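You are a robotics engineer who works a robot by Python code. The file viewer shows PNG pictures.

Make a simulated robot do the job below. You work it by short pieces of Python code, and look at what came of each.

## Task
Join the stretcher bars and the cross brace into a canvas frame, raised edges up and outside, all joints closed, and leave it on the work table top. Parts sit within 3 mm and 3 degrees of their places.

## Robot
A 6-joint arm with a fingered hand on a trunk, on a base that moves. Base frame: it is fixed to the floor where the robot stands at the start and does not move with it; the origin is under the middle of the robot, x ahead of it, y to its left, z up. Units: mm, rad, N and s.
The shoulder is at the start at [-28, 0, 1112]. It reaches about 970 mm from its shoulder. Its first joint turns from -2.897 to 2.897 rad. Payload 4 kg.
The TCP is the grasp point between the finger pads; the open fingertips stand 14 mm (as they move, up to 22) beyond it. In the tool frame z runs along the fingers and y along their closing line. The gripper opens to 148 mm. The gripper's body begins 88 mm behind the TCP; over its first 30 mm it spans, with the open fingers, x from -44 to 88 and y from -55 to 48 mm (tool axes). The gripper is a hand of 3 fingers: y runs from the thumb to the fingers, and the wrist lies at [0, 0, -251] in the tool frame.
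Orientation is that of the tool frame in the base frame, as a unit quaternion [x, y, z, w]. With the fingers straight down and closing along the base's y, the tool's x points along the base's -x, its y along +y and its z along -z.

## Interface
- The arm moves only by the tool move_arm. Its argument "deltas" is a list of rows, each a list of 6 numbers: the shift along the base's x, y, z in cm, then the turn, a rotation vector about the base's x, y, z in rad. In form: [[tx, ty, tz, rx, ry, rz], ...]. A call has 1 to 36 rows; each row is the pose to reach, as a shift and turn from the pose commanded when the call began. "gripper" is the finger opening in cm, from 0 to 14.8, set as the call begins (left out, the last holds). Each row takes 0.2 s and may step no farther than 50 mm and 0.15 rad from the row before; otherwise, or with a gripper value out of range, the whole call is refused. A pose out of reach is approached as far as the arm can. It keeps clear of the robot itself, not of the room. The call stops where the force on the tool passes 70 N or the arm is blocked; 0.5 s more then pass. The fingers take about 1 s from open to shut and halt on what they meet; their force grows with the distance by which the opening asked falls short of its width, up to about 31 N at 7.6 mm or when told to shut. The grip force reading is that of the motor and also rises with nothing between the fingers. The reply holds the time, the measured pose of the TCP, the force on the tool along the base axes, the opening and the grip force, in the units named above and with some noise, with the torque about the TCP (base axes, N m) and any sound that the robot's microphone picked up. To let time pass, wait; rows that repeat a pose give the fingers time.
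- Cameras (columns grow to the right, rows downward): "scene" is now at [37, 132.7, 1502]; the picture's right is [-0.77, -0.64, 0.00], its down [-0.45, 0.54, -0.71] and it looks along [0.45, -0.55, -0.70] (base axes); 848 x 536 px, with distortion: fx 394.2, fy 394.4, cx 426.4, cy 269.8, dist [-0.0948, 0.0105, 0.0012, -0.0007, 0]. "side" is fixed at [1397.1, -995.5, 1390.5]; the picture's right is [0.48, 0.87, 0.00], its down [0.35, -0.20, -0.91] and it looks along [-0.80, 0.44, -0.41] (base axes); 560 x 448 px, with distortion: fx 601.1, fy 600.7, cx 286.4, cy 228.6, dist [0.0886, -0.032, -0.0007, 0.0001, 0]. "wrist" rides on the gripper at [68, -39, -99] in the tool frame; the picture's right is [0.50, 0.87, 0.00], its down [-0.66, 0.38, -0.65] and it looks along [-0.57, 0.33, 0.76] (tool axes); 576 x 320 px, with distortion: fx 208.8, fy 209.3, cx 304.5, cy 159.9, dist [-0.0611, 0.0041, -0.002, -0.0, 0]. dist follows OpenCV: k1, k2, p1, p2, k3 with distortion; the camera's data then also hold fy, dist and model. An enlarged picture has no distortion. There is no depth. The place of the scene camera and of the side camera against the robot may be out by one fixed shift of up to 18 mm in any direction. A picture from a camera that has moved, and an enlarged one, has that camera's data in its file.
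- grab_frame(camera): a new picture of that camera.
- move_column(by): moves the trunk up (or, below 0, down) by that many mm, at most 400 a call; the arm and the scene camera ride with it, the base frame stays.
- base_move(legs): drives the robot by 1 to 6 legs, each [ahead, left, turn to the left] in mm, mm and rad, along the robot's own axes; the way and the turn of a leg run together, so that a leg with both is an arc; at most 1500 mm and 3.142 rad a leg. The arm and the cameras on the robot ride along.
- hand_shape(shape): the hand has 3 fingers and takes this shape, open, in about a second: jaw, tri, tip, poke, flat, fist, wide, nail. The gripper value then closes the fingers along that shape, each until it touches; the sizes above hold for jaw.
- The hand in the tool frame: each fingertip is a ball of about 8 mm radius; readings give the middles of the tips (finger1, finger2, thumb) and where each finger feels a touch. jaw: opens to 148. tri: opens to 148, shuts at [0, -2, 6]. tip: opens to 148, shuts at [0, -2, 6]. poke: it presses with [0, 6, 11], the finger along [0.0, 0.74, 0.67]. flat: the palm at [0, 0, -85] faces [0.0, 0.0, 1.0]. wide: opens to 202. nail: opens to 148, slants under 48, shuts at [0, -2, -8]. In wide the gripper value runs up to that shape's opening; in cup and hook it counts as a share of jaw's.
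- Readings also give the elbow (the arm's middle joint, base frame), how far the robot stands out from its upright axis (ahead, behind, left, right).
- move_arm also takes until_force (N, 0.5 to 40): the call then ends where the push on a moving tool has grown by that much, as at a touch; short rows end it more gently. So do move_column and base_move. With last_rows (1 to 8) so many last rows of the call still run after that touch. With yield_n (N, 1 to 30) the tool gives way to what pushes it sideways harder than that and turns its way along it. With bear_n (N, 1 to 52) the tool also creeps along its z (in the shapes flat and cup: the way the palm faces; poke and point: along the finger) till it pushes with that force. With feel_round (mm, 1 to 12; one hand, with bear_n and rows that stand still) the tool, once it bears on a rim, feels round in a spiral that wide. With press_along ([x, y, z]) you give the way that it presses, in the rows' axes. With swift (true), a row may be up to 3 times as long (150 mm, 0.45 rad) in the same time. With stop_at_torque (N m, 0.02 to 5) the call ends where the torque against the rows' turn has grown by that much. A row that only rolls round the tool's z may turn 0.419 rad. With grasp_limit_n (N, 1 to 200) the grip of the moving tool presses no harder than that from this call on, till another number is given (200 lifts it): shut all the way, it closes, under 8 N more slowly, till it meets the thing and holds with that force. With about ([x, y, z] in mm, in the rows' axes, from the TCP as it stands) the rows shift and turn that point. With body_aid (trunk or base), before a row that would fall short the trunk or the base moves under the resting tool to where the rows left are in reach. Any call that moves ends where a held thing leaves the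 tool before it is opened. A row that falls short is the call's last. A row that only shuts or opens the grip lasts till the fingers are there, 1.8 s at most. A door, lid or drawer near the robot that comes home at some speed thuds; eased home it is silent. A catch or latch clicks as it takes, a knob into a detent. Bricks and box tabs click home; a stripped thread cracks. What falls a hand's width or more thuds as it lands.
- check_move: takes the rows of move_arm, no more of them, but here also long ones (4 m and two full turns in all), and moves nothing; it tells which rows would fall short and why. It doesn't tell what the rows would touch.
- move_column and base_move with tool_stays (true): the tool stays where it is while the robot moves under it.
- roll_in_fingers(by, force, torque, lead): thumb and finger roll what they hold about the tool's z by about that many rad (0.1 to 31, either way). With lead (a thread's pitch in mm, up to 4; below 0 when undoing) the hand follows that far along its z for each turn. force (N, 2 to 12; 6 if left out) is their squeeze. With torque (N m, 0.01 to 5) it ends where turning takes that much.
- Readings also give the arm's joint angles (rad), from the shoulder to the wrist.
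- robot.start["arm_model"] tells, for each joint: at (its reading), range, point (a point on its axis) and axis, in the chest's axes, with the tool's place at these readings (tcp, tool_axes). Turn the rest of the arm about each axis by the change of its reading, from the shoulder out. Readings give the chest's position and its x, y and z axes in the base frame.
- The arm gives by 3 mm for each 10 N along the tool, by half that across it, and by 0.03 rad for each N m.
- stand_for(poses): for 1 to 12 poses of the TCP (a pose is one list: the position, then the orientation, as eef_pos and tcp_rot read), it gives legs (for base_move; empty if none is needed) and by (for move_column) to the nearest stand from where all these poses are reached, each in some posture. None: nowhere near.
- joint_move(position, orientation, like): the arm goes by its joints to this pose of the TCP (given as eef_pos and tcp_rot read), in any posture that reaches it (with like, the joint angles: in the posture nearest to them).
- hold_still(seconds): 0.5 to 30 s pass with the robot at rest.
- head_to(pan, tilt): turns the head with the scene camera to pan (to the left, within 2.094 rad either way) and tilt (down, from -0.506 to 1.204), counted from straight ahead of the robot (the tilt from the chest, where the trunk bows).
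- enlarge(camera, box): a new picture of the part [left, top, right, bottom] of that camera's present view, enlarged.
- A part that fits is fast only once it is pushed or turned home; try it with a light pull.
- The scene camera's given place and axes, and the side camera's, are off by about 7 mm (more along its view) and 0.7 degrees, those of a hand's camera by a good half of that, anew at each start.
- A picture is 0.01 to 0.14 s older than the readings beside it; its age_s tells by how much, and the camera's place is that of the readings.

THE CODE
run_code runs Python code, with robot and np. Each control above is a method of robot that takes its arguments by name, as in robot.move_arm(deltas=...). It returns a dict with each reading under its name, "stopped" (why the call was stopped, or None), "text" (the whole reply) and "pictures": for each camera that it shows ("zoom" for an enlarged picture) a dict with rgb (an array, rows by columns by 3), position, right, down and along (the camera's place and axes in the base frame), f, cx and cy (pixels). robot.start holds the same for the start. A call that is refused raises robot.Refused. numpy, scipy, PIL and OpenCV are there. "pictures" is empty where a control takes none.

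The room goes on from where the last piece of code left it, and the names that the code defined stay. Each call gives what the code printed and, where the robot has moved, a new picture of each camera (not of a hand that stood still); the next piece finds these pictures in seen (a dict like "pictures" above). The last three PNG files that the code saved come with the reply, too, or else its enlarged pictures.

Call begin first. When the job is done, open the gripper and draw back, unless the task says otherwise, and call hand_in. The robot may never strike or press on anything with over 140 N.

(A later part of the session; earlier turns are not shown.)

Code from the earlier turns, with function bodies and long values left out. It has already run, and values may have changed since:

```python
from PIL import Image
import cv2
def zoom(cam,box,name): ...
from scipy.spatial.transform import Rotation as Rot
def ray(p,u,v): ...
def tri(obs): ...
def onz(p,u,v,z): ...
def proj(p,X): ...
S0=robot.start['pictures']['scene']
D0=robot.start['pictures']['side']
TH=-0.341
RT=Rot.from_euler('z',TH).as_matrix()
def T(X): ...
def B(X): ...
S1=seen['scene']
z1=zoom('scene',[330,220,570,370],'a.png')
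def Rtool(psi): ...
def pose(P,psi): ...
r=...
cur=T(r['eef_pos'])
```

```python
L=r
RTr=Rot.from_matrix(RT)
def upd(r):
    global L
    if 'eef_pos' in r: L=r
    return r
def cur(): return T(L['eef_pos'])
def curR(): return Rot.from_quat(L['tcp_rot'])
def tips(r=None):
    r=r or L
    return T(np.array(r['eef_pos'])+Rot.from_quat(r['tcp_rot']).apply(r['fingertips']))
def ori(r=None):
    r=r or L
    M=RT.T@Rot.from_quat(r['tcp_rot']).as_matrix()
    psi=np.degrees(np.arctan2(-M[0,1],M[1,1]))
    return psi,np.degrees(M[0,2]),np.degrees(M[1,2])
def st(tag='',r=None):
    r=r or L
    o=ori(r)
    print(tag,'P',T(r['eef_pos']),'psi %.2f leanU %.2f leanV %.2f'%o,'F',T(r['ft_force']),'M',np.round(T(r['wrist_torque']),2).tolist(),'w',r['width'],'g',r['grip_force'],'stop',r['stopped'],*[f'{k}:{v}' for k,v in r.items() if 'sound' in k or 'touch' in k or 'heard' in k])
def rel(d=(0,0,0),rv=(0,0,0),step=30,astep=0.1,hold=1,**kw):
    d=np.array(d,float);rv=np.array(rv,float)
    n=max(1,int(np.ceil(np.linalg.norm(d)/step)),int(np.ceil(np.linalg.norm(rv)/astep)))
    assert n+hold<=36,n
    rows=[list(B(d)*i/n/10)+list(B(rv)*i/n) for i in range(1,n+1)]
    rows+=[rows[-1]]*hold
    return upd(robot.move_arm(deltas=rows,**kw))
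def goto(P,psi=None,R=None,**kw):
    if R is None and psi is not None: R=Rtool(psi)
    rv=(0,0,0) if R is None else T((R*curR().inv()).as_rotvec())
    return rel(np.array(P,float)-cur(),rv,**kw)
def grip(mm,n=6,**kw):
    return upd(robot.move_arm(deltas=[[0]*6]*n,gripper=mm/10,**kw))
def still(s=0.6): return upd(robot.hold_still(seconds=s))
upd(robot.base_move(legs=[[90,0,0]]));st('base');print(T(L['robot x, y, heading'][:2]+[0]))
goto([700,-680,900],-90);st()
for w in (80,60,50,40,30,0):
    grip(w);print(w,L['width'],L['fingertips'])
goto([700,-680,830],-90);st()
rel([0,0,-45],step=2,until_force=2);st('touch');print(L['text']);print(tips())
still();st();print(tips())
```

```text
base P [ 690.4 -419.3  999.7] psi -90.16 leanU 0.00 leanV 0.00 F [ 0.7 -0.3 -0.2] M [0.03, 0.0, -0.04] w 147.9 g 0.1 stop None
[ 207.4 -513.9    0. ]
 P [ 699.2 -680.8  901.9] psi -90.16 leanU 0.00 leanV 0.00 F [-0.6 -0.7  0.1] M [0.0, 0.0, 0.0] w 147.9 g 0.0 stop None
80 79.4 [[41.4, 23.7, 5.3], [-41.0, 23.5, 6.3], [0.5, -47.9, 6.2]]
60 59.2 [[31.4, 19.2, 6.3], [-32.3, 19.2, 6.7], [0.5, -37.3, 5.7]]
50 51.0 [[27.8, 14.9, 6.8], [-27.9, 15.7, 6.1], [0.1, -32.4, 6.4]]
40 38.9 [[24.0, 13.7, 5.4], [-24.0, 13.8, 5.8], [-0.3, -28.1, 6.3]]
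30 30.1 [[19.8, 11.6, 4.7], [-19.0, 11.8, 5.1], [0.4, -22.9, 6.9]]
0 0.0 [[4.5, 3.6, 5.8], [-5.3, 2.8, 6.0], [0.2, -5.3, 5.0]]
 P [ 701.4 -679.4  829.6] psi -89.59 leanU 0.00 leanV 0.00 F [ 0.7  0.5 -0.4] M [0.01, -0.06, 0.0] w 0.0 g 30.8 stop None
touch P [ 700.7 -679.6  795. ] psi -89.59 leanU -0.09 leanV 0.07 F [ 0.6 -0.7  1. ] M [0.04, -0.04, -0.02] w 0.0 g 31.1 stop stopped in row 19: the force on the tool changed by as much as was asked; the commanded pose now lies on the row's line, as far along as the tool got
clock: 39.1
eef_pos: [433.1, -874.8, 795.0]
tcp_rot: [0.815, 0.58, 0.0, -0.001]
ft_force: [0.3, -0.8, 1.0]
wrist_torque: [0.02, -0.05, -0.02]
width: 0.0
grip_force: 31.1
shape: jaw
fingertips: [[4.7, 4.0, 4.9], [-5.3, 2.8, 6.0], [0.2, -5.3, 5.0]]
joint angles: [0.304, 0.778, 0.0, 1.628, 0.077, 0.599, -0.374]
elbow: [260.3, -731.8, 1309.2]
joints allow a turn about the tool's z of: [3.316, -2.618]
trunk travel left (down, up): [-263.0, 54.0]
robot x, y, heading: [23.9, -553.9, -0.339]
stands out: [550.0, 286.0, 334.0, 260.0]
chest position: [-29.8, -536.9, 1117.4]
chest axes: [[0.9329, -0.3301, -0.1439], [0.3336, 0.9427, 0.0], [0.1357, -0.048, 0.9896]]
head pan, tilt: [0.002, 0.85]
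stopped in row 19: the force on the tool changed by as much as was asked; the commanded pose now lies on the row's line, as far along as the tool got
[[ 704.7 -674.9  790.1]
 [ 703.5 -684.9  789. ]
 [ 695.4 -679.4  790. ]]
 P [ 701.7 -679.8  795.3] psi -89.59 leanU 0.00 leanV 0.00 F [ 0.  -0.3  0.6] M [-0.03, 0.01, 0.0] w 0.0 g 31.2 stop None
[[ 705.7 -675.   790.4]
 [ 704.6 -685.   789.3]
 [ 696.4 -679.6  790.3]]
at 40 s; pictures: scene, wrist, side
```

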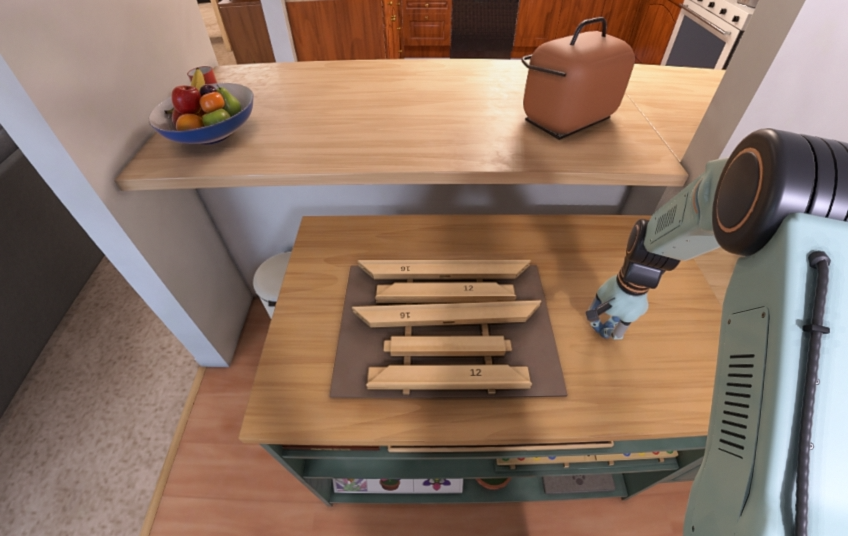

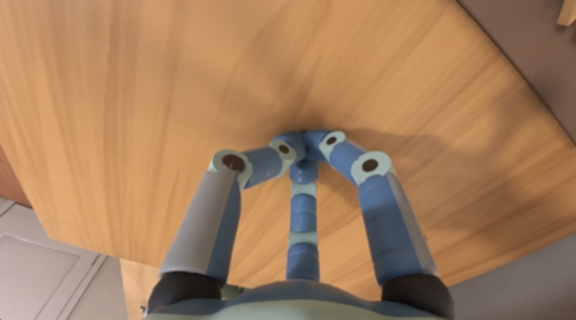

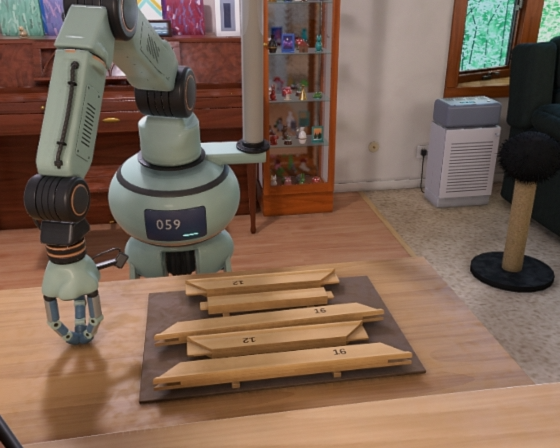

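```python
for i in range(3):
    rel([0,0,-0.8],hold=3);st();print(tips()[:,2],[ (k,v) for k,v in L.items() if 'feel' in k or 'touch' in k])
print(L['text'])
rel([0,0,100]);grip(148)
CAL=[]
def wshot(box=None):
    box=box or [0,0,576,320]
    r=robot.enlarge(camera='wrist',box=box);p=r['pictures']['zoom'];p['cam']='wrist';return p
goto([680,-400,930],-90,hold=3);st()
p=wshot();print({k:v for k,v in p.items() if k!='rgb'},p['rgb'].shape)
np.set_printoptions(precision=5);print(p['right'],p['down'],p['along']);np.set_printoptions(precision=1)
Image.fromarray(p['rgb']).save('a.png')
print(robot.enlarge(camera='wrist',box=[200,0,400,120]).keys())
```

```text
 P [ 700.4 -679.5  794.6] psi -89.59 leanU 0.00 leanV 0.00 F [-0.8  0.2  3. ] M [0.01, 0.01, -0.01] w 0.0 g 30.6 stop None
[790.  788.6 789.6] []
 P [ 700.4 -679.5  794.6] psi -89.59 leanU 0.00 leanV 0.00 F [-0.5  0.3  4.4] M [0.01, 0.01, 0.01] w 0.0 g 31.5 stop None
[790.  788.6 789.6] []
 P [ 700.4 -679.5  794.6] psi -89.59 leanU 0.00 leanV 0.00 F [-0.4  0.2  4.4] M [-0.03, 0.03, 0.02] w 0.0 g 31.4 stop None
[790.  788.6 789.6] []
clock: 42.4
eef_pos: [432.8, -874.6, 794.6]
tcp_rot: [0.815, 0.58, 0.0, 0.0]
ft_force: [-0.3, 0.3, 4.4]
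mean force: [-0.29, 0.41, 4.62]
wrist_torque: [-0.02, 0.04, 0.02]
width: 0.0
grip_force: 31.4
shape: jaw
fingertips: [[5.0, 2.6, 4.6], [-5.3, 2.8, 6.0], [0.2, -5.3, 5.0]]
joint angles: [0.304, 0.778, 0.0, 1.63, 0.079, 0.597, -0.374]
elbow: [258.0, -730.0, 1309.0]
joints allow a turn about the tool's z of: [3.316, -2.618]
trunk travel left (down, up): [-263.0, 54.0]
robot x, y, heading: [23.9, -553.9, -0.339]
stands out: [549.0, 286.0, 335.0, 260.0]
chest position: [-30.0, -536.8, 1117.4]
chest axes: [[0.9329, -0.3301, -0.1436], [0.3336, 0.9427, -0.0001], [0.1354, -0.0478, 0.9896]]
head pan, tilt: [0.002, 0.85]
 P [ 678.5 -399.4  929.7] psi -90.00 leanU 0.07 leanV 0.09 F [0.2 0.4 0.3] M [-0.0, -0.05, 0.02] w 148.2 g 0.1 stop None
{'position': array([ 491.6, -526.5, 1028.6]), 'right': array([1. , 0.2, 0. ]), 'down': array([ 0.1, -0.7,  0.7]), 'along': array([ 0.1, -0.6, -0.8]), 'f': 171.7, 'cx': 307.0, 'cy': 156.9, 'age_s': 0.023, 'cam': 'wrist'} (320, 576, 3)
[0.9838 0.1795 0.0023] [ 0.1343 -0.7446  0.6538] [ 0.1191 -0.6429 -0.7567]
dict_keys(['stopped', 'text', '2.51 times; it has an f, cx and cy of its own', 'pictures'])
at 49 s; pictures: scene, wrist, side, a.png
```

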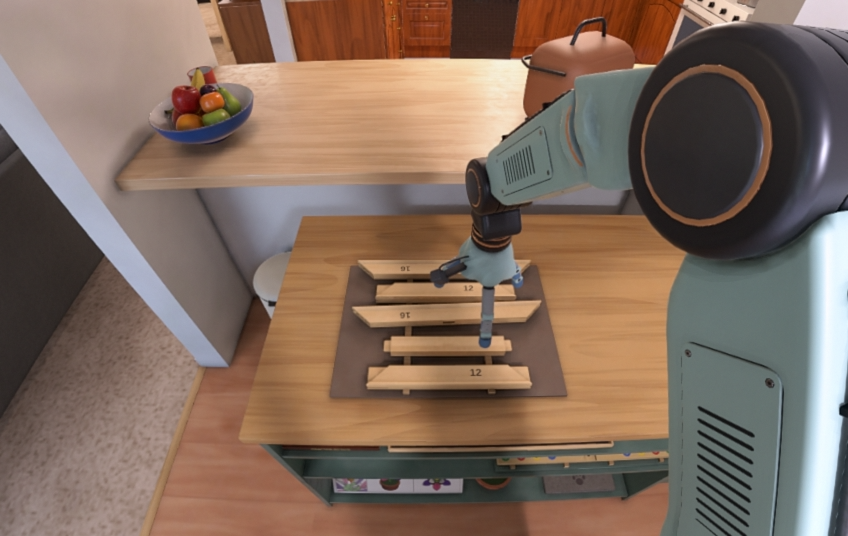

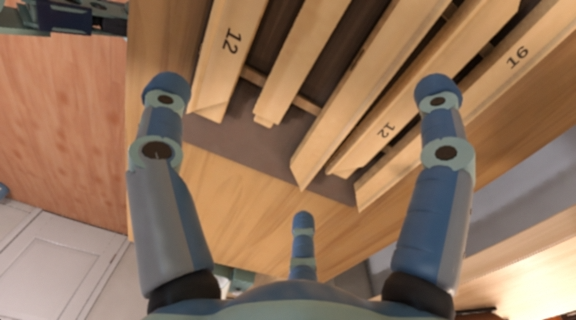

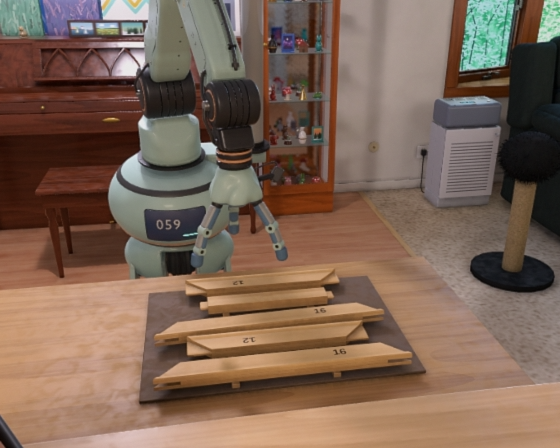

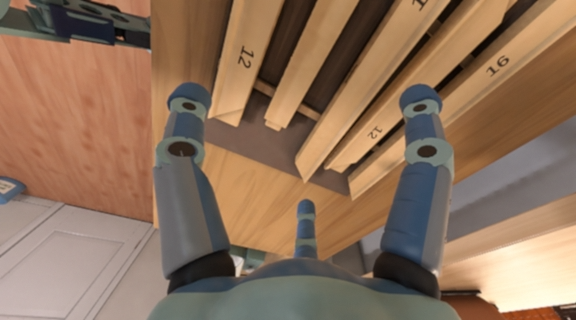

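```python
SZ={'wrist':(576,320),'scene':(848,536),'side':(560,448)}
CORR={c:np.zeros(6) for c in SZ}
def corr(p,c=None):
    c=CORR[p['cam']] if c is None else c
    A=np.stack([p['right'],p['down'],p['along']],1).astype(float)
    u,_,vt=np.linalg.svd(A);A=u@vt
    A2=A@Rot.from_rotvec(c[3:]).as_matrix()
    q=dict(p);q['position']=np.array(p['position'])+A@c[:3];q['right'],q['down'],q['along']=A2.T
    return q
def frame(cam):
    p=robot.grab_frame(camera=cam)['pictures'][cam];p['cam']=cam;return p
def shot(cam,pts,fr=None,margin=0):
    fr=fr or frame(cam)
    q=corr(fr)
    if ((B(np.atleast_2d(pts))-q['position'])@q['along']).min()<10: return None
    uv=proj(q,B(pts));W,H=SZ[cam]
    l,t=np.maximum(uv.min(0)-margin,0);r_,b=np.minimum(uv.max(0)+margin,[W,H])
    if r_-l<8 or b-t<8: return None
    p=robot.enlarge(camera=cam,box=[int(l),int(t),int(np.ceil(r_)),int(np.ceil(b))])['pictures']['zoom'];p['cam']=cam
    return p
def rect(U0,U1,V0,V1,z): return np.array([[U0,V0,z],[U0,V1,z],[U1,V0,z],[U1,V1,z]],float)
def ortho(p,U0,U1,V0,V1,z,s):
    # picture: up=+U, left=+V ; pixel (c,r) -> V=V1-c/s, U=U1-r/s
    c,r_=np.meshgrid(np.arange(int((V1-V0)*s)),np.arange(int((U1-U0)*s)))
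    X=np.stack([U1-r_/s,V1-c/s,np.full(c.shape,z)],-1).reshape(-1,3)
    uv=proj(corr(p),B(X)).reshape(*c.shape,2).astype(np.float32)
    return cv2.remap(p['rgb'],uv[...,0],uv[...,1],cv2.INTER_CUBIC)
LAB=np.array([T(onz(z1,*uv,819)) for uv in [(498,395),(268,221),(474,139),(268,79)]]);LAB[:,2]=814
print(LAB)
CAL=[]
def calshots(cam):
    fr=frame(cam)
    for i,l in enumerate(LAB):
        uv=proj(corr(fr),B(l))[0];W,H=SZ[cam]
        if not(8<uv[0]<W-8 and 8<uv[1]<H-8): continue
        p=shot(cam,rect(l[0]-35,l[0]+35,l[1]-35,l[1]+35,814),fr)
        if p: CAL.append((i,p))
for P,psi in [([680,-400,930],-90),([620,-420,870],-90),([740,-270,880],-90),([800,-330,900],-90),([790,-380,930],-180),([700,-330,900],-180),([640,-420,880],-180),([760,-360,920],-230),([680,-380,920],0),([760,-320,900],0),([720,-380,920],50)]:
    dpsi=(psi-ori()[0]+180)%360-180
    if psi==0 and ori()[0]>90:
        goto(cur(),-150);goto(cur(),-70)
    goto(P,psi,hold=3);still();st()
    calshots('wrist')
print(len(CAL))
```

```text
[[ 616.3 -397.2  814. ]
 [ 746.4 -259.9  814. ]
 [ 818.3 -396.3  814. ]
 [ 875.7 -255.3  814. ]]
 P [ 681.4 -400.   929.8] psi -90.00 leanU 0.07 leanV 0.09 F [ 0.5  0.3 -1. ] M [0.04, -0.02, 0.0] w 148.2 g 0.0 stop None
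 P [ 619.9 -419.8  870.1] psi -90.00 leanU 0.07 leanV 0.09 F [-0.4 -0.7  0.3] M [-0.03, 0.02, -0.03] w 148.2 g 0.1 stop None
 P [ 740.2 -273.4  879.9] psi -90.09 leanU 0.00 leanV 0.00 F [ 0.2 -0.3  0. ] M [-0.01, -0.01, 0.01] w 148.2 g 0.1 stop None
 P [ 797.2 -330.   900.9] psi -90.09 leanU 0.00 leanV 0.00 F [0.  0.9 1. ] M [-0.01, 0.05, -0.02] w 148.2 g 0.1 stop None
 P [ 792.3 -379.4  930.1] psi -179.80 leanU -0.36 leanV 0.05 F [-0.3  0.6 -0.2] M [0.01, 0.0, 0.01] w 148.2 g 0.0 stop None
 P [ 700.1 -330.2  900.7] psi 179.95 leanU -0.21 leanV -0.15 F [ 1.  -0.3  0. ] M [-0.02, -0.01, 0.0] w 148.2 g 0.1 stop None
 P [ 640.4 -419.1  878.5] psi 179.73 leanU 0.19 leanV 0.26 F [ 0.3  0.7 -1.1] M [-0.03, -0.0, -0.03] w 148.2 g 0.2 stop None
 P [ 758.3 -358.4  920.9] psi 130.47 leanU -0.03 leanV -0.11 F [-0.2 -0.6  0.6] M [0.02, 0.04, 0.01] w 148.2 g 0.1 stop None
 P [ 679.7 -378.7  918.1] psi -0.16 leanU 0.25 leanV -0.07 F [ 0.3  0.4 -0.3] M [-0.0, -0.02, -0.01] w 148.2 g 0.0 stop None
 P [ 759.9 -321.3  901.6] psi -0.05 leanU -0.13 leanV 0.09 F [-0.9  0.2  0.1] M [0.01, -0.01, -0.01] w 148.2 g 0.0 stop None
 P [ 719.9 -379.4  918.2] psi 49.92 leanU 0.13 leanV -0.19 F [-0.8  0.6  0.1] M [0.01, 0.01, 0.0] w 148.2 g 0.0 stop None
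29
at 84 s; pictures: scene, wrist, side, 123_zoom.png, 124_zoom.png, 125_zoom.png
```

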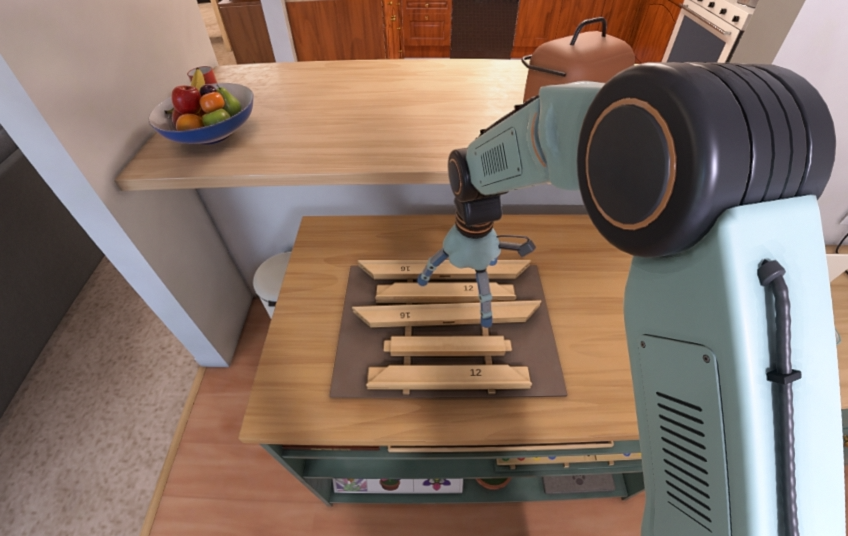

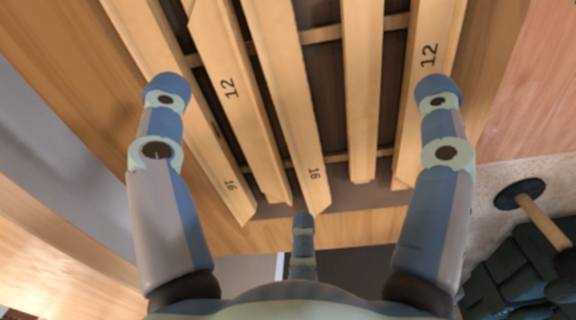

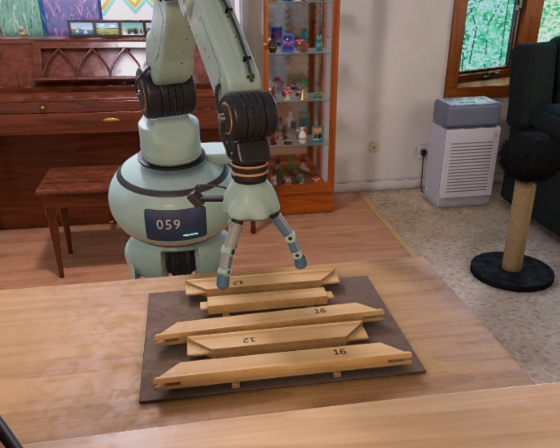

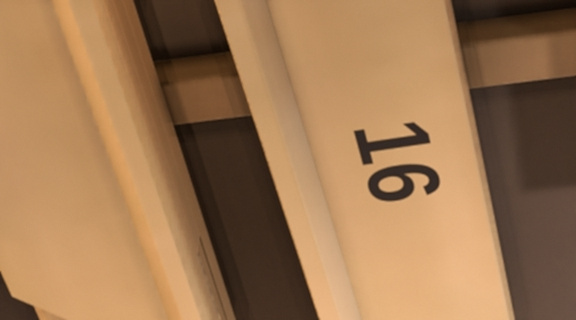

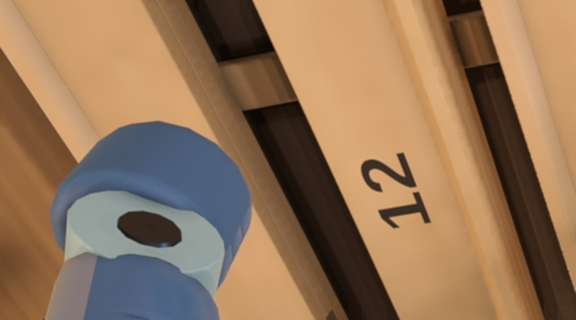

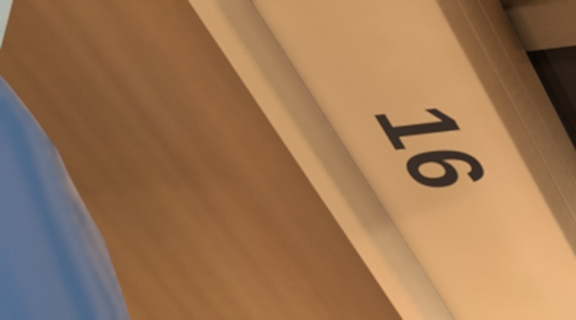

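```python
goto([720,-500,930],-40);goto([680,-720,930],-90);still()
calshots('scene');calshots('side')
for p_ in (z1,):
    p_['cam']='scene'
    for i in range(4): CAL.append((i,p_))
s=4;h=32
pat=[ortho(p,LAB[i][0]-h,LAB[i][0]+h,LAB[i][1]-h,LAB[i][1]+h,814,s) for i,p in CAL]
def sheet(ims,labels,nc=8,sz=160):
    out=np.zeros(((len(ims)+nc-1)//nc*sz,nc*sz,3),np.uint8)
    for k,(im,l) in enumerate(zip(ims,labels)):
        t=cv2.resize(im,(sz,sz),interpolation=cv2.INTER_AREA);cv2.putText(t,l,(2,14),0,0.5,(255,255,255),1)
        out[k//nc*sz:(k//nc+1)*sz,k%nc*sz:(k%nc+1)*sz]=t
    return out
Image.fromarray(sheet(pat,[f"{k}:{i}{p['cam'][:2]}" for k,(i,p) in enumerate(CAL)])).save('a.png')
```

```text
at 91 s; pictures: scene, wrist, side, a.png
```

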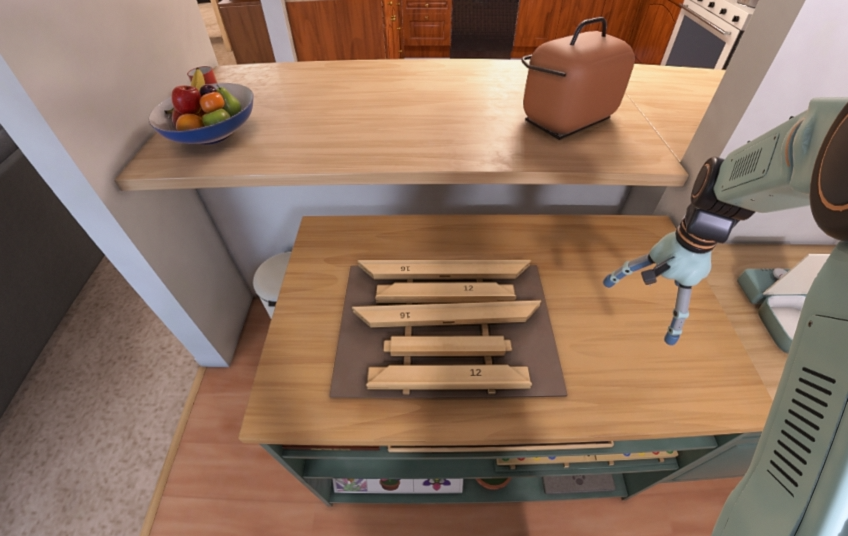

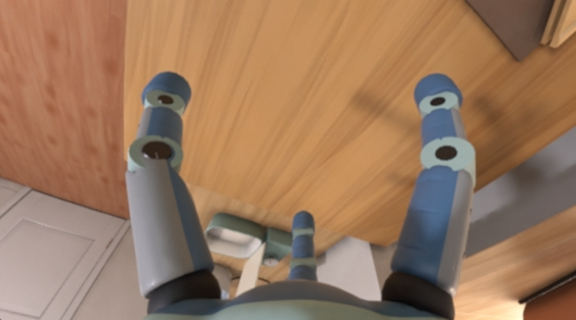

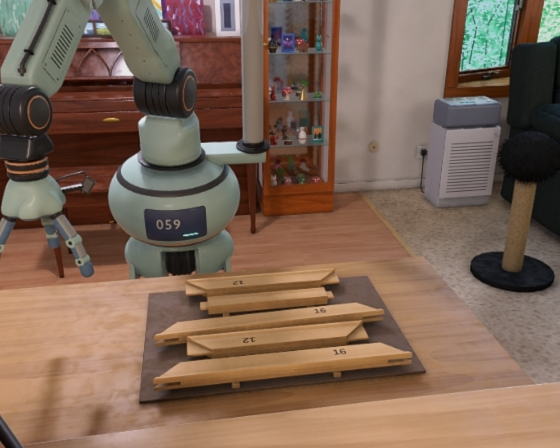

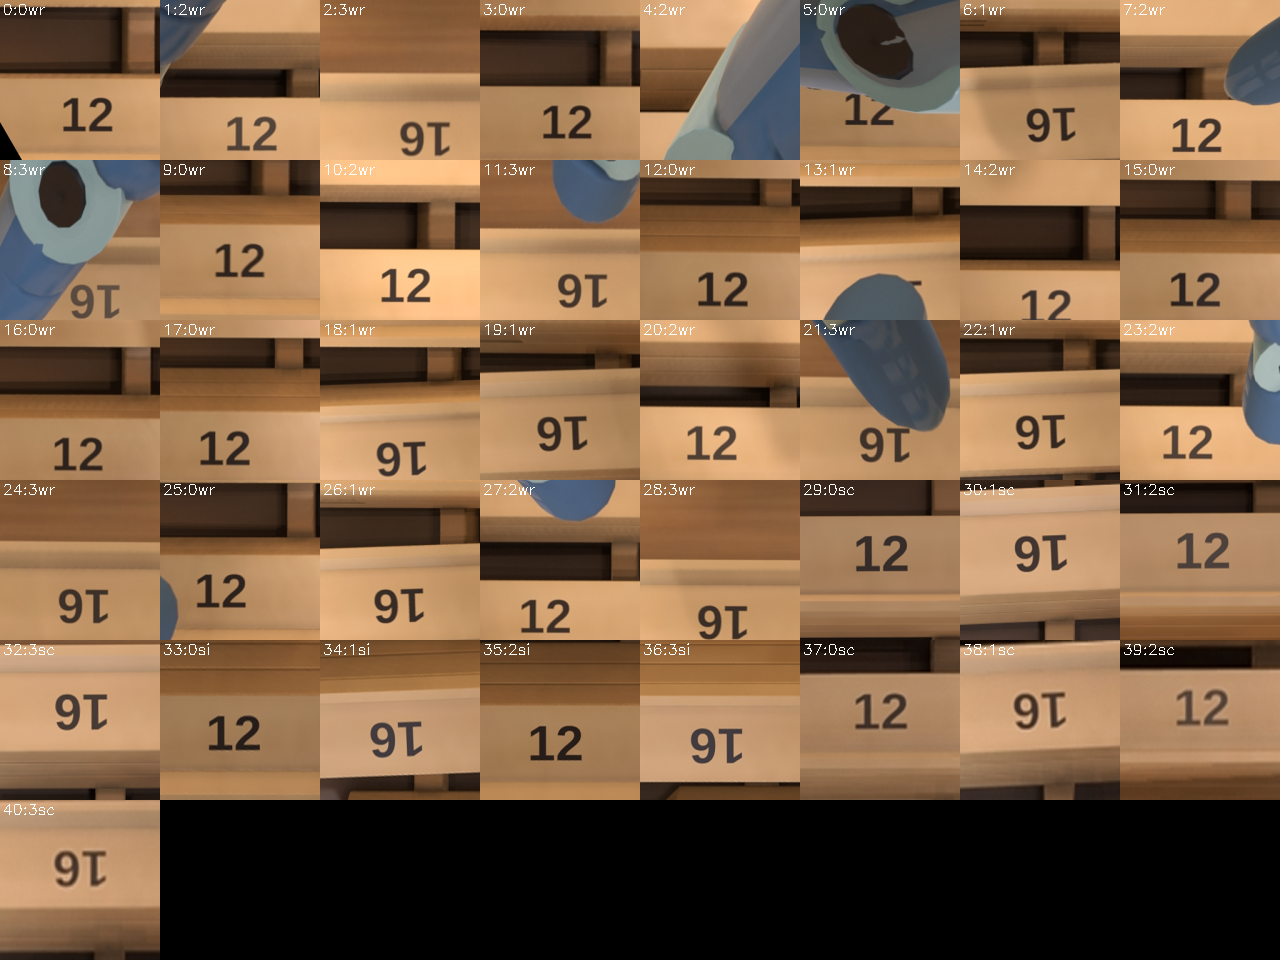

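```python
from scipy.optimize import least_squares
def gray(im): return cv2.GaussianBlur(im[...,0].astype(np.float32),(0,0),1.0)
# templates centred on the digits, from scene patches
TPL={}
for i,k in enumerate((29,30,31,32)):
    g=gray(pat[k]);sub=g[80:160,70:190];m=sub<(sub.min()+np.median(sub))/2
    ys,xs=np.nonzero(m);cy=int((ys.min()+ys.max())/2)+80;cx=int((xs.min()+xs.max())/2)+70
    TPL[i]=g[cy-36:cy+37,cx-52:cx+53]
def match(im,tp):
    R_=cv2.matchTemplate(gray(im),tp,cv2.TM_CCOEFF_NORMED);_,mx,_,(x,y)=cv2.minMaxLoc(R_)
    if not(0<x<R_.shape[1]-1 and 0<y<R_.shape[0]-1): return 0,0,0
    dx=0.5*(R_[y,x-1]-R_[y,x+1])/(R_[y,x-1]-2*R_[y,x]+R_[y,x+1]);dy=0.5*(R_[y-1,x]-R_[y+1,x])/(R_[y-1,x]-2*R_[y,x]+R_[y+1,x])
    return mx,x+dx+52,y+dy+36
def getobs(LABc,zc):
    obs=[]
    for k,(i,p) in enumerate(CAL):
        if k in (4,5,13,14,21,8): continue
        im=ortho(p,LABc[i][0]-40,LABc[i][0]+40,LABc[i][1]-40,LABc[i][1]+40,zc,4)
        sc,x,y=match(im,TPL[i])
        if sc>0.7:
            X=np.array([LABc[i][0]+40-y/4,LABc[i][1]+40-x/4,zc]);obs.append((k,i,p,proj(corr(p),B(X))[0],sc))
    return obs
cams=['wrist','scene','side']
def solve(obs):
    def res(x):
        Ls=x[:12].reshape(4,3);cs=x[12:].reshape(3,6);out=[]
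        for k,i,p,uv,sc in obs:
            q=corr(p,cs[cams.index(p['cam'])]);o,d=ray(q,*uv);e=B(Ls[i])-o;e=e-d*(e@d);out+=list(e/0.5)
        out+=list(cs[0,:3]/4)+list(cs[0,3:]/0.007)+list(cs[1,:3]/14)+list(cs[1,3:]/0.012)+list(cs[2,:3]/14)+list(cs[2,3:]/0.012)
        out+=list((Ls[:,2]-Ls[:,2].mean())/0.2)
        return np.array(out)
    x0=np.r_[LAB.ravel(),np.zeros(18)]
    so=least_squares(res,x0,x_scale=np.r_[np.ones(12),np.tile([1,1,1,.003,.003,.003],3)],loss='soft_l1')
    return so,res(so.x)
obs=getobs(LAB,814);so,rr=solve(obs)
for c,v in zip(cams,so.x[12:].reshape(3,6)): CORR[c]=v
LAB2=so.x[:12].reshape(4,3)
obs=getobs(LAB2,LAB2[:,2].mean());so,rr=solve(obs)
for c,v in zip(cams,so.x[12:].reshape(3,6)): CORR[c]=v;print(c,v[:3],np.degrees(v[3:]).round(2).tolist())
LAB2=so.x[:12].reshape(4,3);print(LAB2)
for n,o in enumerate(obs): print(o[0],o[1],o[2]['cam'],round(o[4],2),T(rr[3*n:3*n+3]*0.5))
```

```text
wrist [ 2.4 -2.  -8.7] [0.35, -0.37, -0.06]
scene [-1.7 17.5 -2.6] [-0.14, 0.09, 0.42]
side [-6.3  6.7 12.8] [0.45, 0.21, 0.23]
[[ 597.7 -394.8  811.4]
 [ 727.4 -259.7  811.3]
 [ 798.  -395.7  811.4]
 [ 855.6 -256.2  811.3]]
0 0 wrist 0.99 [ 0.1 -0.2  0.1]
1 2 wrist 0.99 [-0.1 -0.3  0. ]
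2 3 wrist 0.98 [ 0.1 -0.3 -0. ]
3 0 wrist 0.98 [ 0.  -0.2  0.1]
6 1 wrist 0.98 [ 0.5 -0.5  0.2]
7 2 wrist 0.98 [ 0.9 -0.1  0.6]
9 0 wrist 0.98 [ 0.1  0.  -0.1]
10 2 wrist 0.98 [-0.3  0.1 -0.1]
11 3 wrist 0.98 [-0.5  0.4 -0.2]
12 0 wrist 0.99 [ 0.5  0.8 -0.8]
15 0 wrist 0.98 [-0.3  0.5  0. ]
16 0 wrist 0.97 [ 0.2 -0.8 -0.1]
17 0 wrist 0.98 [-0.  -0.4  0. ]
18 1 wrist 0.99 [ 0.4 -0.1 -0.3]
19 1 wrist 0.99 [-1.6  0.3 -0.7]
20 2 wrist 0.99 [-1.1  0.  -1. ]
22 1 wrist 0.99 [-0.3 -0.2 -0.2]
23 2 wrist 0.99 [-0.1  0.1 -0.1]
24 3 wrist 0.98 [-0.1  0.1 -0. ]
25 0 wrist 0.97 [-0.3  0.1  0.2]
26 1 wrist 0.98 [0.4 0.7 0.7]
27 2 wrist 0.98 [0.9 0.2 0.5]
28 3 wrist 0.98 [0.9 0.4 1. ]
29 0 scene 0.99 [-0.1 -0.  -0.1]
30 1 scene 0.99 [-0.  -0.1 -0. ]
31 2 scene 0.99 [-0.1 -0.2 -0. ]
32 3 scene 0.99 [ 0.  -0.2 -0. ]
33 0 side 0.99 [-0.   0.1  0. ]
34 1 side 0.99 [-0.1 -0.1  0.1]
35 2 side 0.99 [ 0.   0.1 -0.1]
36 3 side 0.99 [ 0.  -0.1 -0.1]
37 0 scene 0.98 [0.2 0.2 0.1]
38 1 scene 0.98 [0.1 0.2 0.1]
39 2 scene 0.98 [0.  0.1 0. ]
40 3 scene 0.98 [0. 0. 0.]
at 91 s; pictures: none, as the robot has not moved
```

```python
def mosaic(cam,U0,U1,V0,V1,z,s,tile=(140,220)):
    fr=frame(cam);out=np.zeros((int((U1-U0)*s),int((V1-V0)*s),3),np.uint8)
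    nu=int(np.ceil((U1-U0)/tile[0]));nv=int(np.ceil((V1-V0)/tile[1]));H,W=out.shape[:2]
    for a in range(nu):
        for b in range(nv):
            r0,r1=H*a//nu,H*(a+1)//nu;c0,c1=W*b//nv,W*(b+1)//nv
            u1,u0,v1,v0=U1-r0/s,U1-r1/s-1e-6,V1-c0/s,V1-c1/s-1e-6
            p=shot(cam,rect(u0,u1,v0,v1,z),fr,margin=3)
            if p is not None: out[r0:r1,c0:c1]=ortho(p,u0,u1,v0,v1,z,s)[:r1-r0,:c1-c0]
    return out
def grid(im,U1,V1,s,step=20,polys=(),tick=True):
    im=im.copy();H,W=im.shape[:2]
    for U in np.arange(np.floor(U1/step)*step,U1-H/s,-step):
        r_=int(round((U1-U)*s));cv2.putText(im,'%d'%U,(0,r_+4),0,0.4,(255,255,0),1)
        for V in np.arange(np.floor(V1/step)*step,V1-W/s,-step):
            c=int(round((V1-V)*s))
            if tick: cv2.drawMarker(im,(c,r_),(0,255,255),cv2.MARKER_CROSS,5,1)
    for V in np.arange(np.floor(V1/step)*step,V1-W/s,-step):
        cv2.putText(im,'%d'%-V,(int(round((V1-V)*s))-12,10),0,0.4,(255,255,0),1)
    for pl in polys:
        pts=np.stack([(V1-pl[:,1])*s,(U1-pl[:,0])*s],1)
        cv2.polylines(im,[np.round(pts*16).astype(np.int32)],True,(255,0,0),1,cv2.LINE_AA,4)
    return im
def save(im,n): Image.fromarray(im).save(n)
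M0=mosaic('scene',550,900,-590,-110,811.3,2.5)
save(grid(M0,900,-110,2.5),'a.png')
fr=frame('wrist');im=fr['rgb'].copy();im=cv2.resize(im,None,fx=2,fy=2)
for t in tips():
    uv=proj(corr(fr),B(t))[0];d=np.linalg.norm(B(t)-corr(fr)['position']);cv2.circle(im,(int(uv[0]*2),int(uv[1]*2)),int(2*8*209/d),(255,0,0),1)
save(im,'b.png')
```

```text
at 91 s; pictures: a.png, b.png
```

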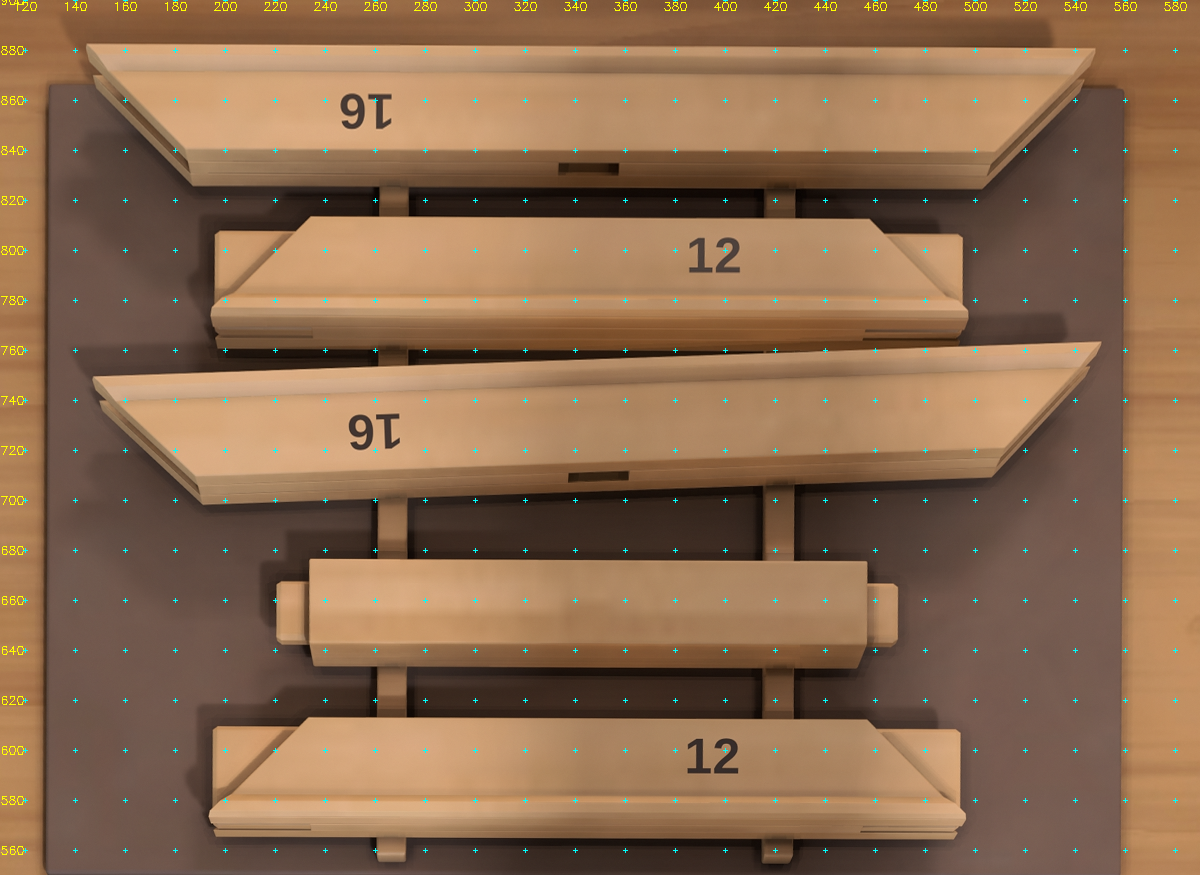

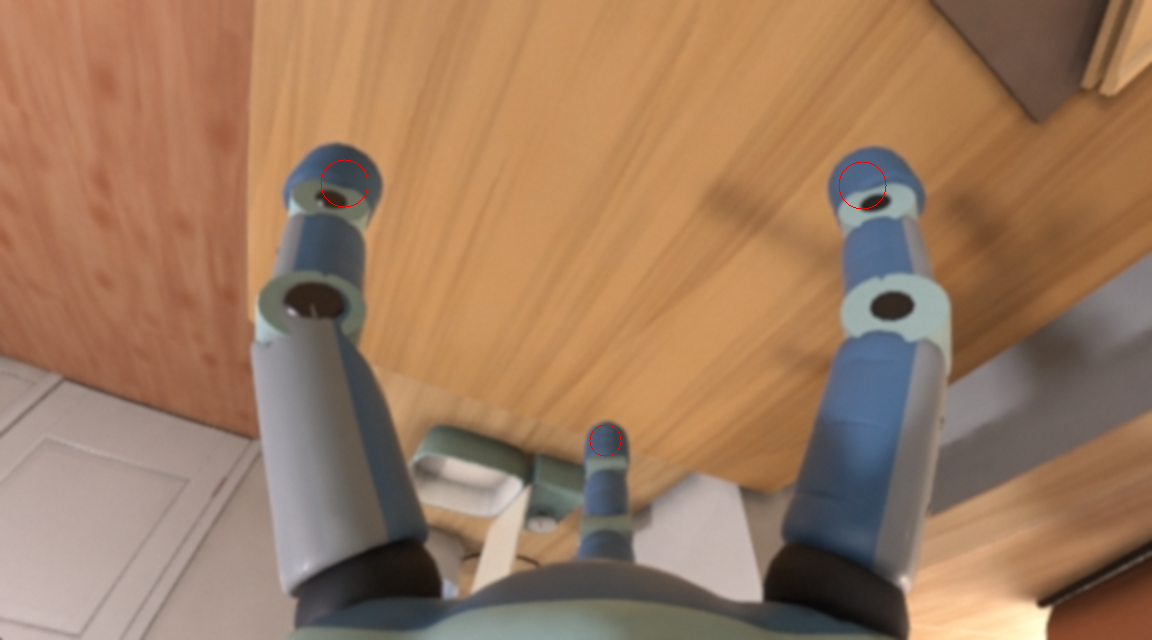

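```python
def box3(c,h): 
    c=np.array(c,float);h=np.ones(3)*h
    return np.array([c+h*np.array([a,b,d]) for a in(-1,1) for b in(-1,1) for d in(-1,1)])
goto([690,-480,880],-90);goto([640,-450,850],-90,hold=3);still();st()
pa=shot('wrist',box3([660,-462,803],[22,18,12]));save(cv2.resize(pa['rgb'],None,fx=1.6,fy=1.6,interpolation=cv2.INTER_CUBIC),'a.png')
goto([690,-350,850],-90,hold=3);still();st()
pb=shot('wrist',box3([716,-350,803],[12,20,12]));save(cv2.resize(pb['rgb'],None,fx=1.6,fy=1.6,interpolation=cv2.INTER_CUBIC),'b.png')
pc=shot('side',box3([830,-510,803],[50,50,12]));save(cv2.resize(pc['rgb'],None,fx=1.6,fy=1.6,interpolation=cv2.INTER_CUBIC),'c.png')
```

```text
P [ 638.9 -451.1  851.4] psi -90.41 leanU -0.25 leanV 0.04 F [-0.2  0.2 -1.7] M [0.01, -0.01, 0.01] w 148.2 g 0.1 stop None
 P [ 691.  -350.1  851.2] psi -90.00 leanU -0.35 leanV 0.10 F [-0.3 -1.   0.4] M [-0.05, 0.01, 0.03] w 148.2 g 0.1 stop None
at 97 s; pictures: scene, wrist, side, a.png, b.png, c.png
```

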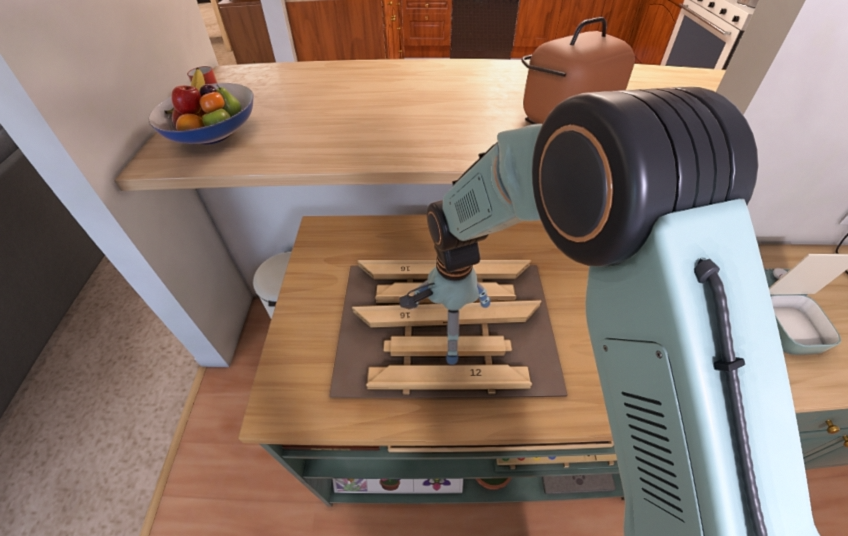

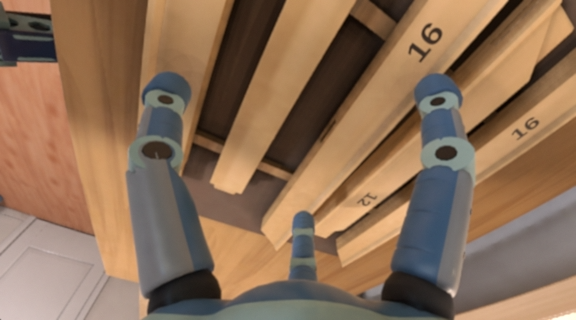

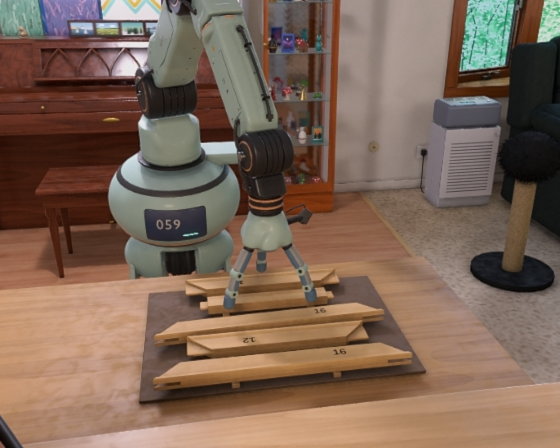

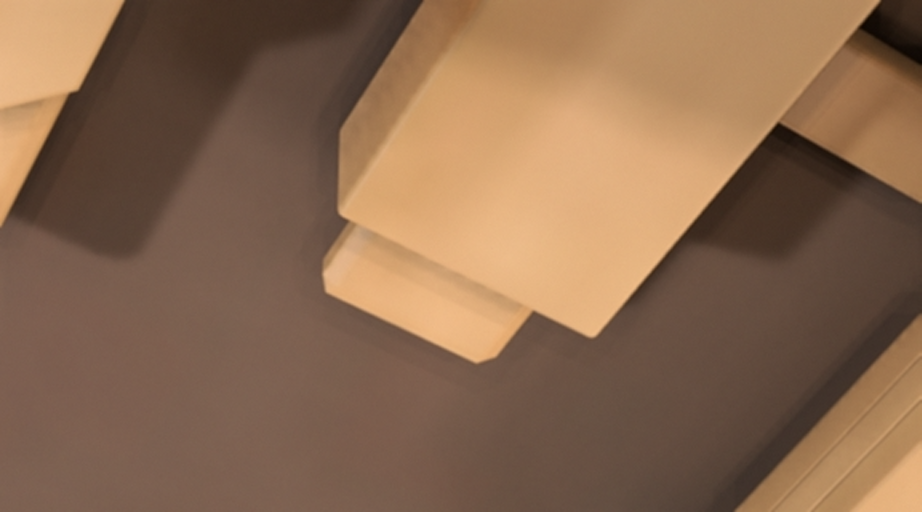

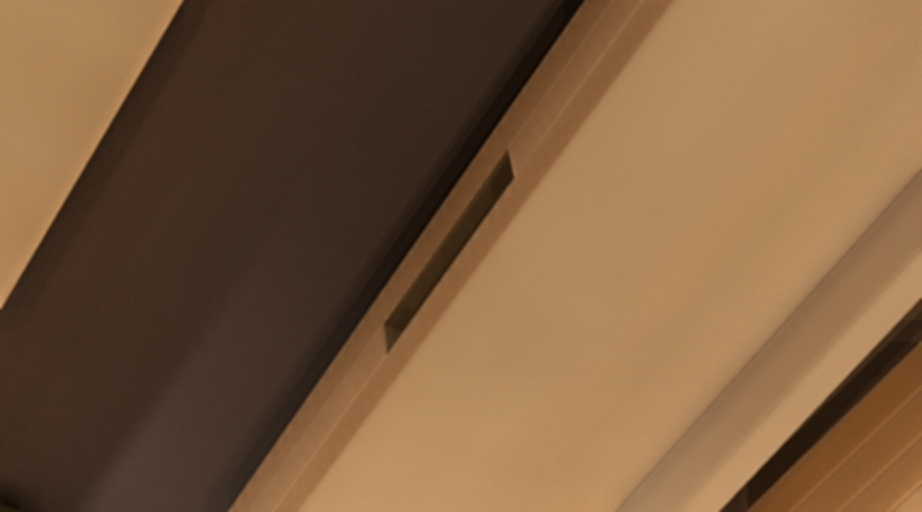

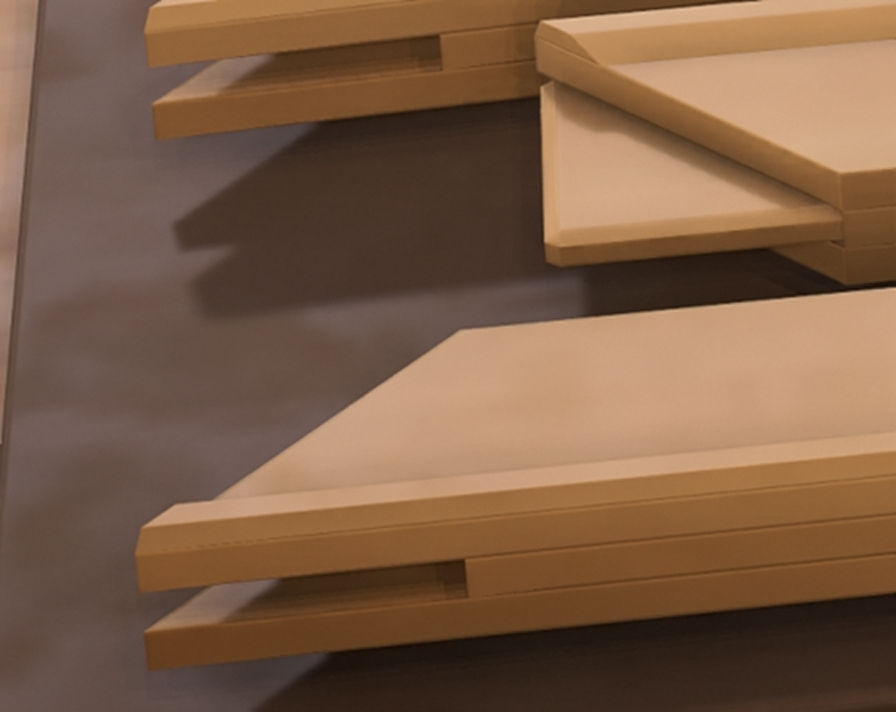

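```python
def pz(p,u,v,z,k=1.6): return T(onz(corr(p),(u+.5)/k-.5,(v+.5)/k-.5,z))
def pplane(p,u,v,P0,n,k=1.6):
    o,d=ray(corr(p),(u+.5)/k-.5,(v+.5)/k-.5);o=T(o);d=T(d);return o+d*((np.array(P0)-o)@n)/(d@n)
print('brace top',pz(pa,341,213,811.3),pz(pa,594,338,811.3),'bottom',pz(pa,341,129,793.3))
print('tenon',pz(pa,349,221,801),pz(pa,323,262,801),pz(pa,533,311,803.7),pz(pa,497,357,803.7),pz(pa,326,292,803.7),pz(pa,478,363,803.7))
e0=pz(pb,300,511,811.3);e1=pz(pb,672,0,811.3);print('16b edge',e0,e1)
n=np.cross(e1-e0,[0,0,1]);n/=np.linalg.norm(n)
for uv in [(508,150),(513,178),(388,353),(385,322),(230,511),(582,0)]: print(pplane(pb,*uv,e0,n))
print('16a side view')
for uv in [(137,555),(139,591),(145,633),(147,670),(465,560),(468,598),(140,528)]: print(pplane(pc,*uv,[878.5,-500,800],np.array([1,0,0])))
print(pz(pc,459,330,811.3),pz(pc,840,173,811.3))
def m2(c,r_,U1=900,V1=-110,s=2.5): return np.array([U1-r_/s,V1-c/s])
for n_,a,b in [('12b',(308,717),(867,719.5)),('br far',(309.5,559),(867,561.5)),('16b',(198,476),(1002,447)),('12a',(311,216.5),(869,219)),('16a',(187,149),(993,152))]:
    A,B_=m2(*a),m2(*b);d=A-B_;print(n_,(A+B_)/2,'len %.1f ang %.2f'%(np.linalg.norm(d),np.degrees(np.arctan2(-d[0],d[1]))))
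```

```text
brace top [ 642.8 -457.2  811.3] [ 675.7 -457.4  811.3] bottom [ 642.6 -457.5  793.3]
tenon [ 647.2 -463.5  801. ] [ 647.3 -469.9  801. ] [ 671.2 -462.1  803.7] [ 671.3 -469.9  803.7] [ 648.8 -471.8  803.7] [ 669.8 -471.8  803.7]
16b edge [ 716.8 -380.7  811.3] [ 714.5 -312.5  811.3]
[ 715.3 -336.6  799.9]
[ 715.3 -336.7  805.3]
[ 716.2 -361.   805.4]
[ 716.2 -361.   799.5]
[ 717.4 -398.4  793.4]
[ 714.8 -321.9  792.9]
16a side view
[ 878.5 -548.4  810.7]
[ 878.5 -548.6  805.3]
[ 878.5 -548.5  798.8]
[ 878.5 -548.7  793.2]
[ 878.5 -508.8  804.7]
[ 878.5 -508.8  798.9]
[ 878.5 -547.7  814.7]
[ 839.3 -508.6  811.3] [ 812.6 -458.1  811.3]
12b [ 612.7 -345. ] len 223.6 ang -0.26
br far [ 675.9 -345.3] len 223.0 ang -0.26
16b [ 715.4 -350. ] len 321.8 ang 2.07
12a [ 812.9 -346. ] len 223.2 ang -0.26
16a [ 839.8 -346. ] len 322.4 ang -0.21
at 97 s; pictures: none, as the robot has not moved
```

```python
goto([690,-350,900],-90)
goto([680,-700,930],-90);still()
M1=mosaic('scene',460,940,-1000,-480,785,2,tile=(250,270))
save(grid(M1,940,-480,2,step=40),'a.png')
def basepos(): 
    x,y,h=L['robot x, y, heading'];p=T([x,y,0]);return p[0],p[1],h-TH
def base_to(U,V):
    u,v,h=basepos();d=Rot.from_euler('z',-h).apply([U-u,V-v,0])
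    upd(robot.base_move(legs=[[float(d[0]),float(d[1]),float(-h)]]));print('base',np.round(basepos(),3).tolist(),L['stopped'])
base_to(205,-400)
```

```text
base [205.011, -402.196, -0.002] None
at 103 s; pictures: scene, wrist, side, a.png
```

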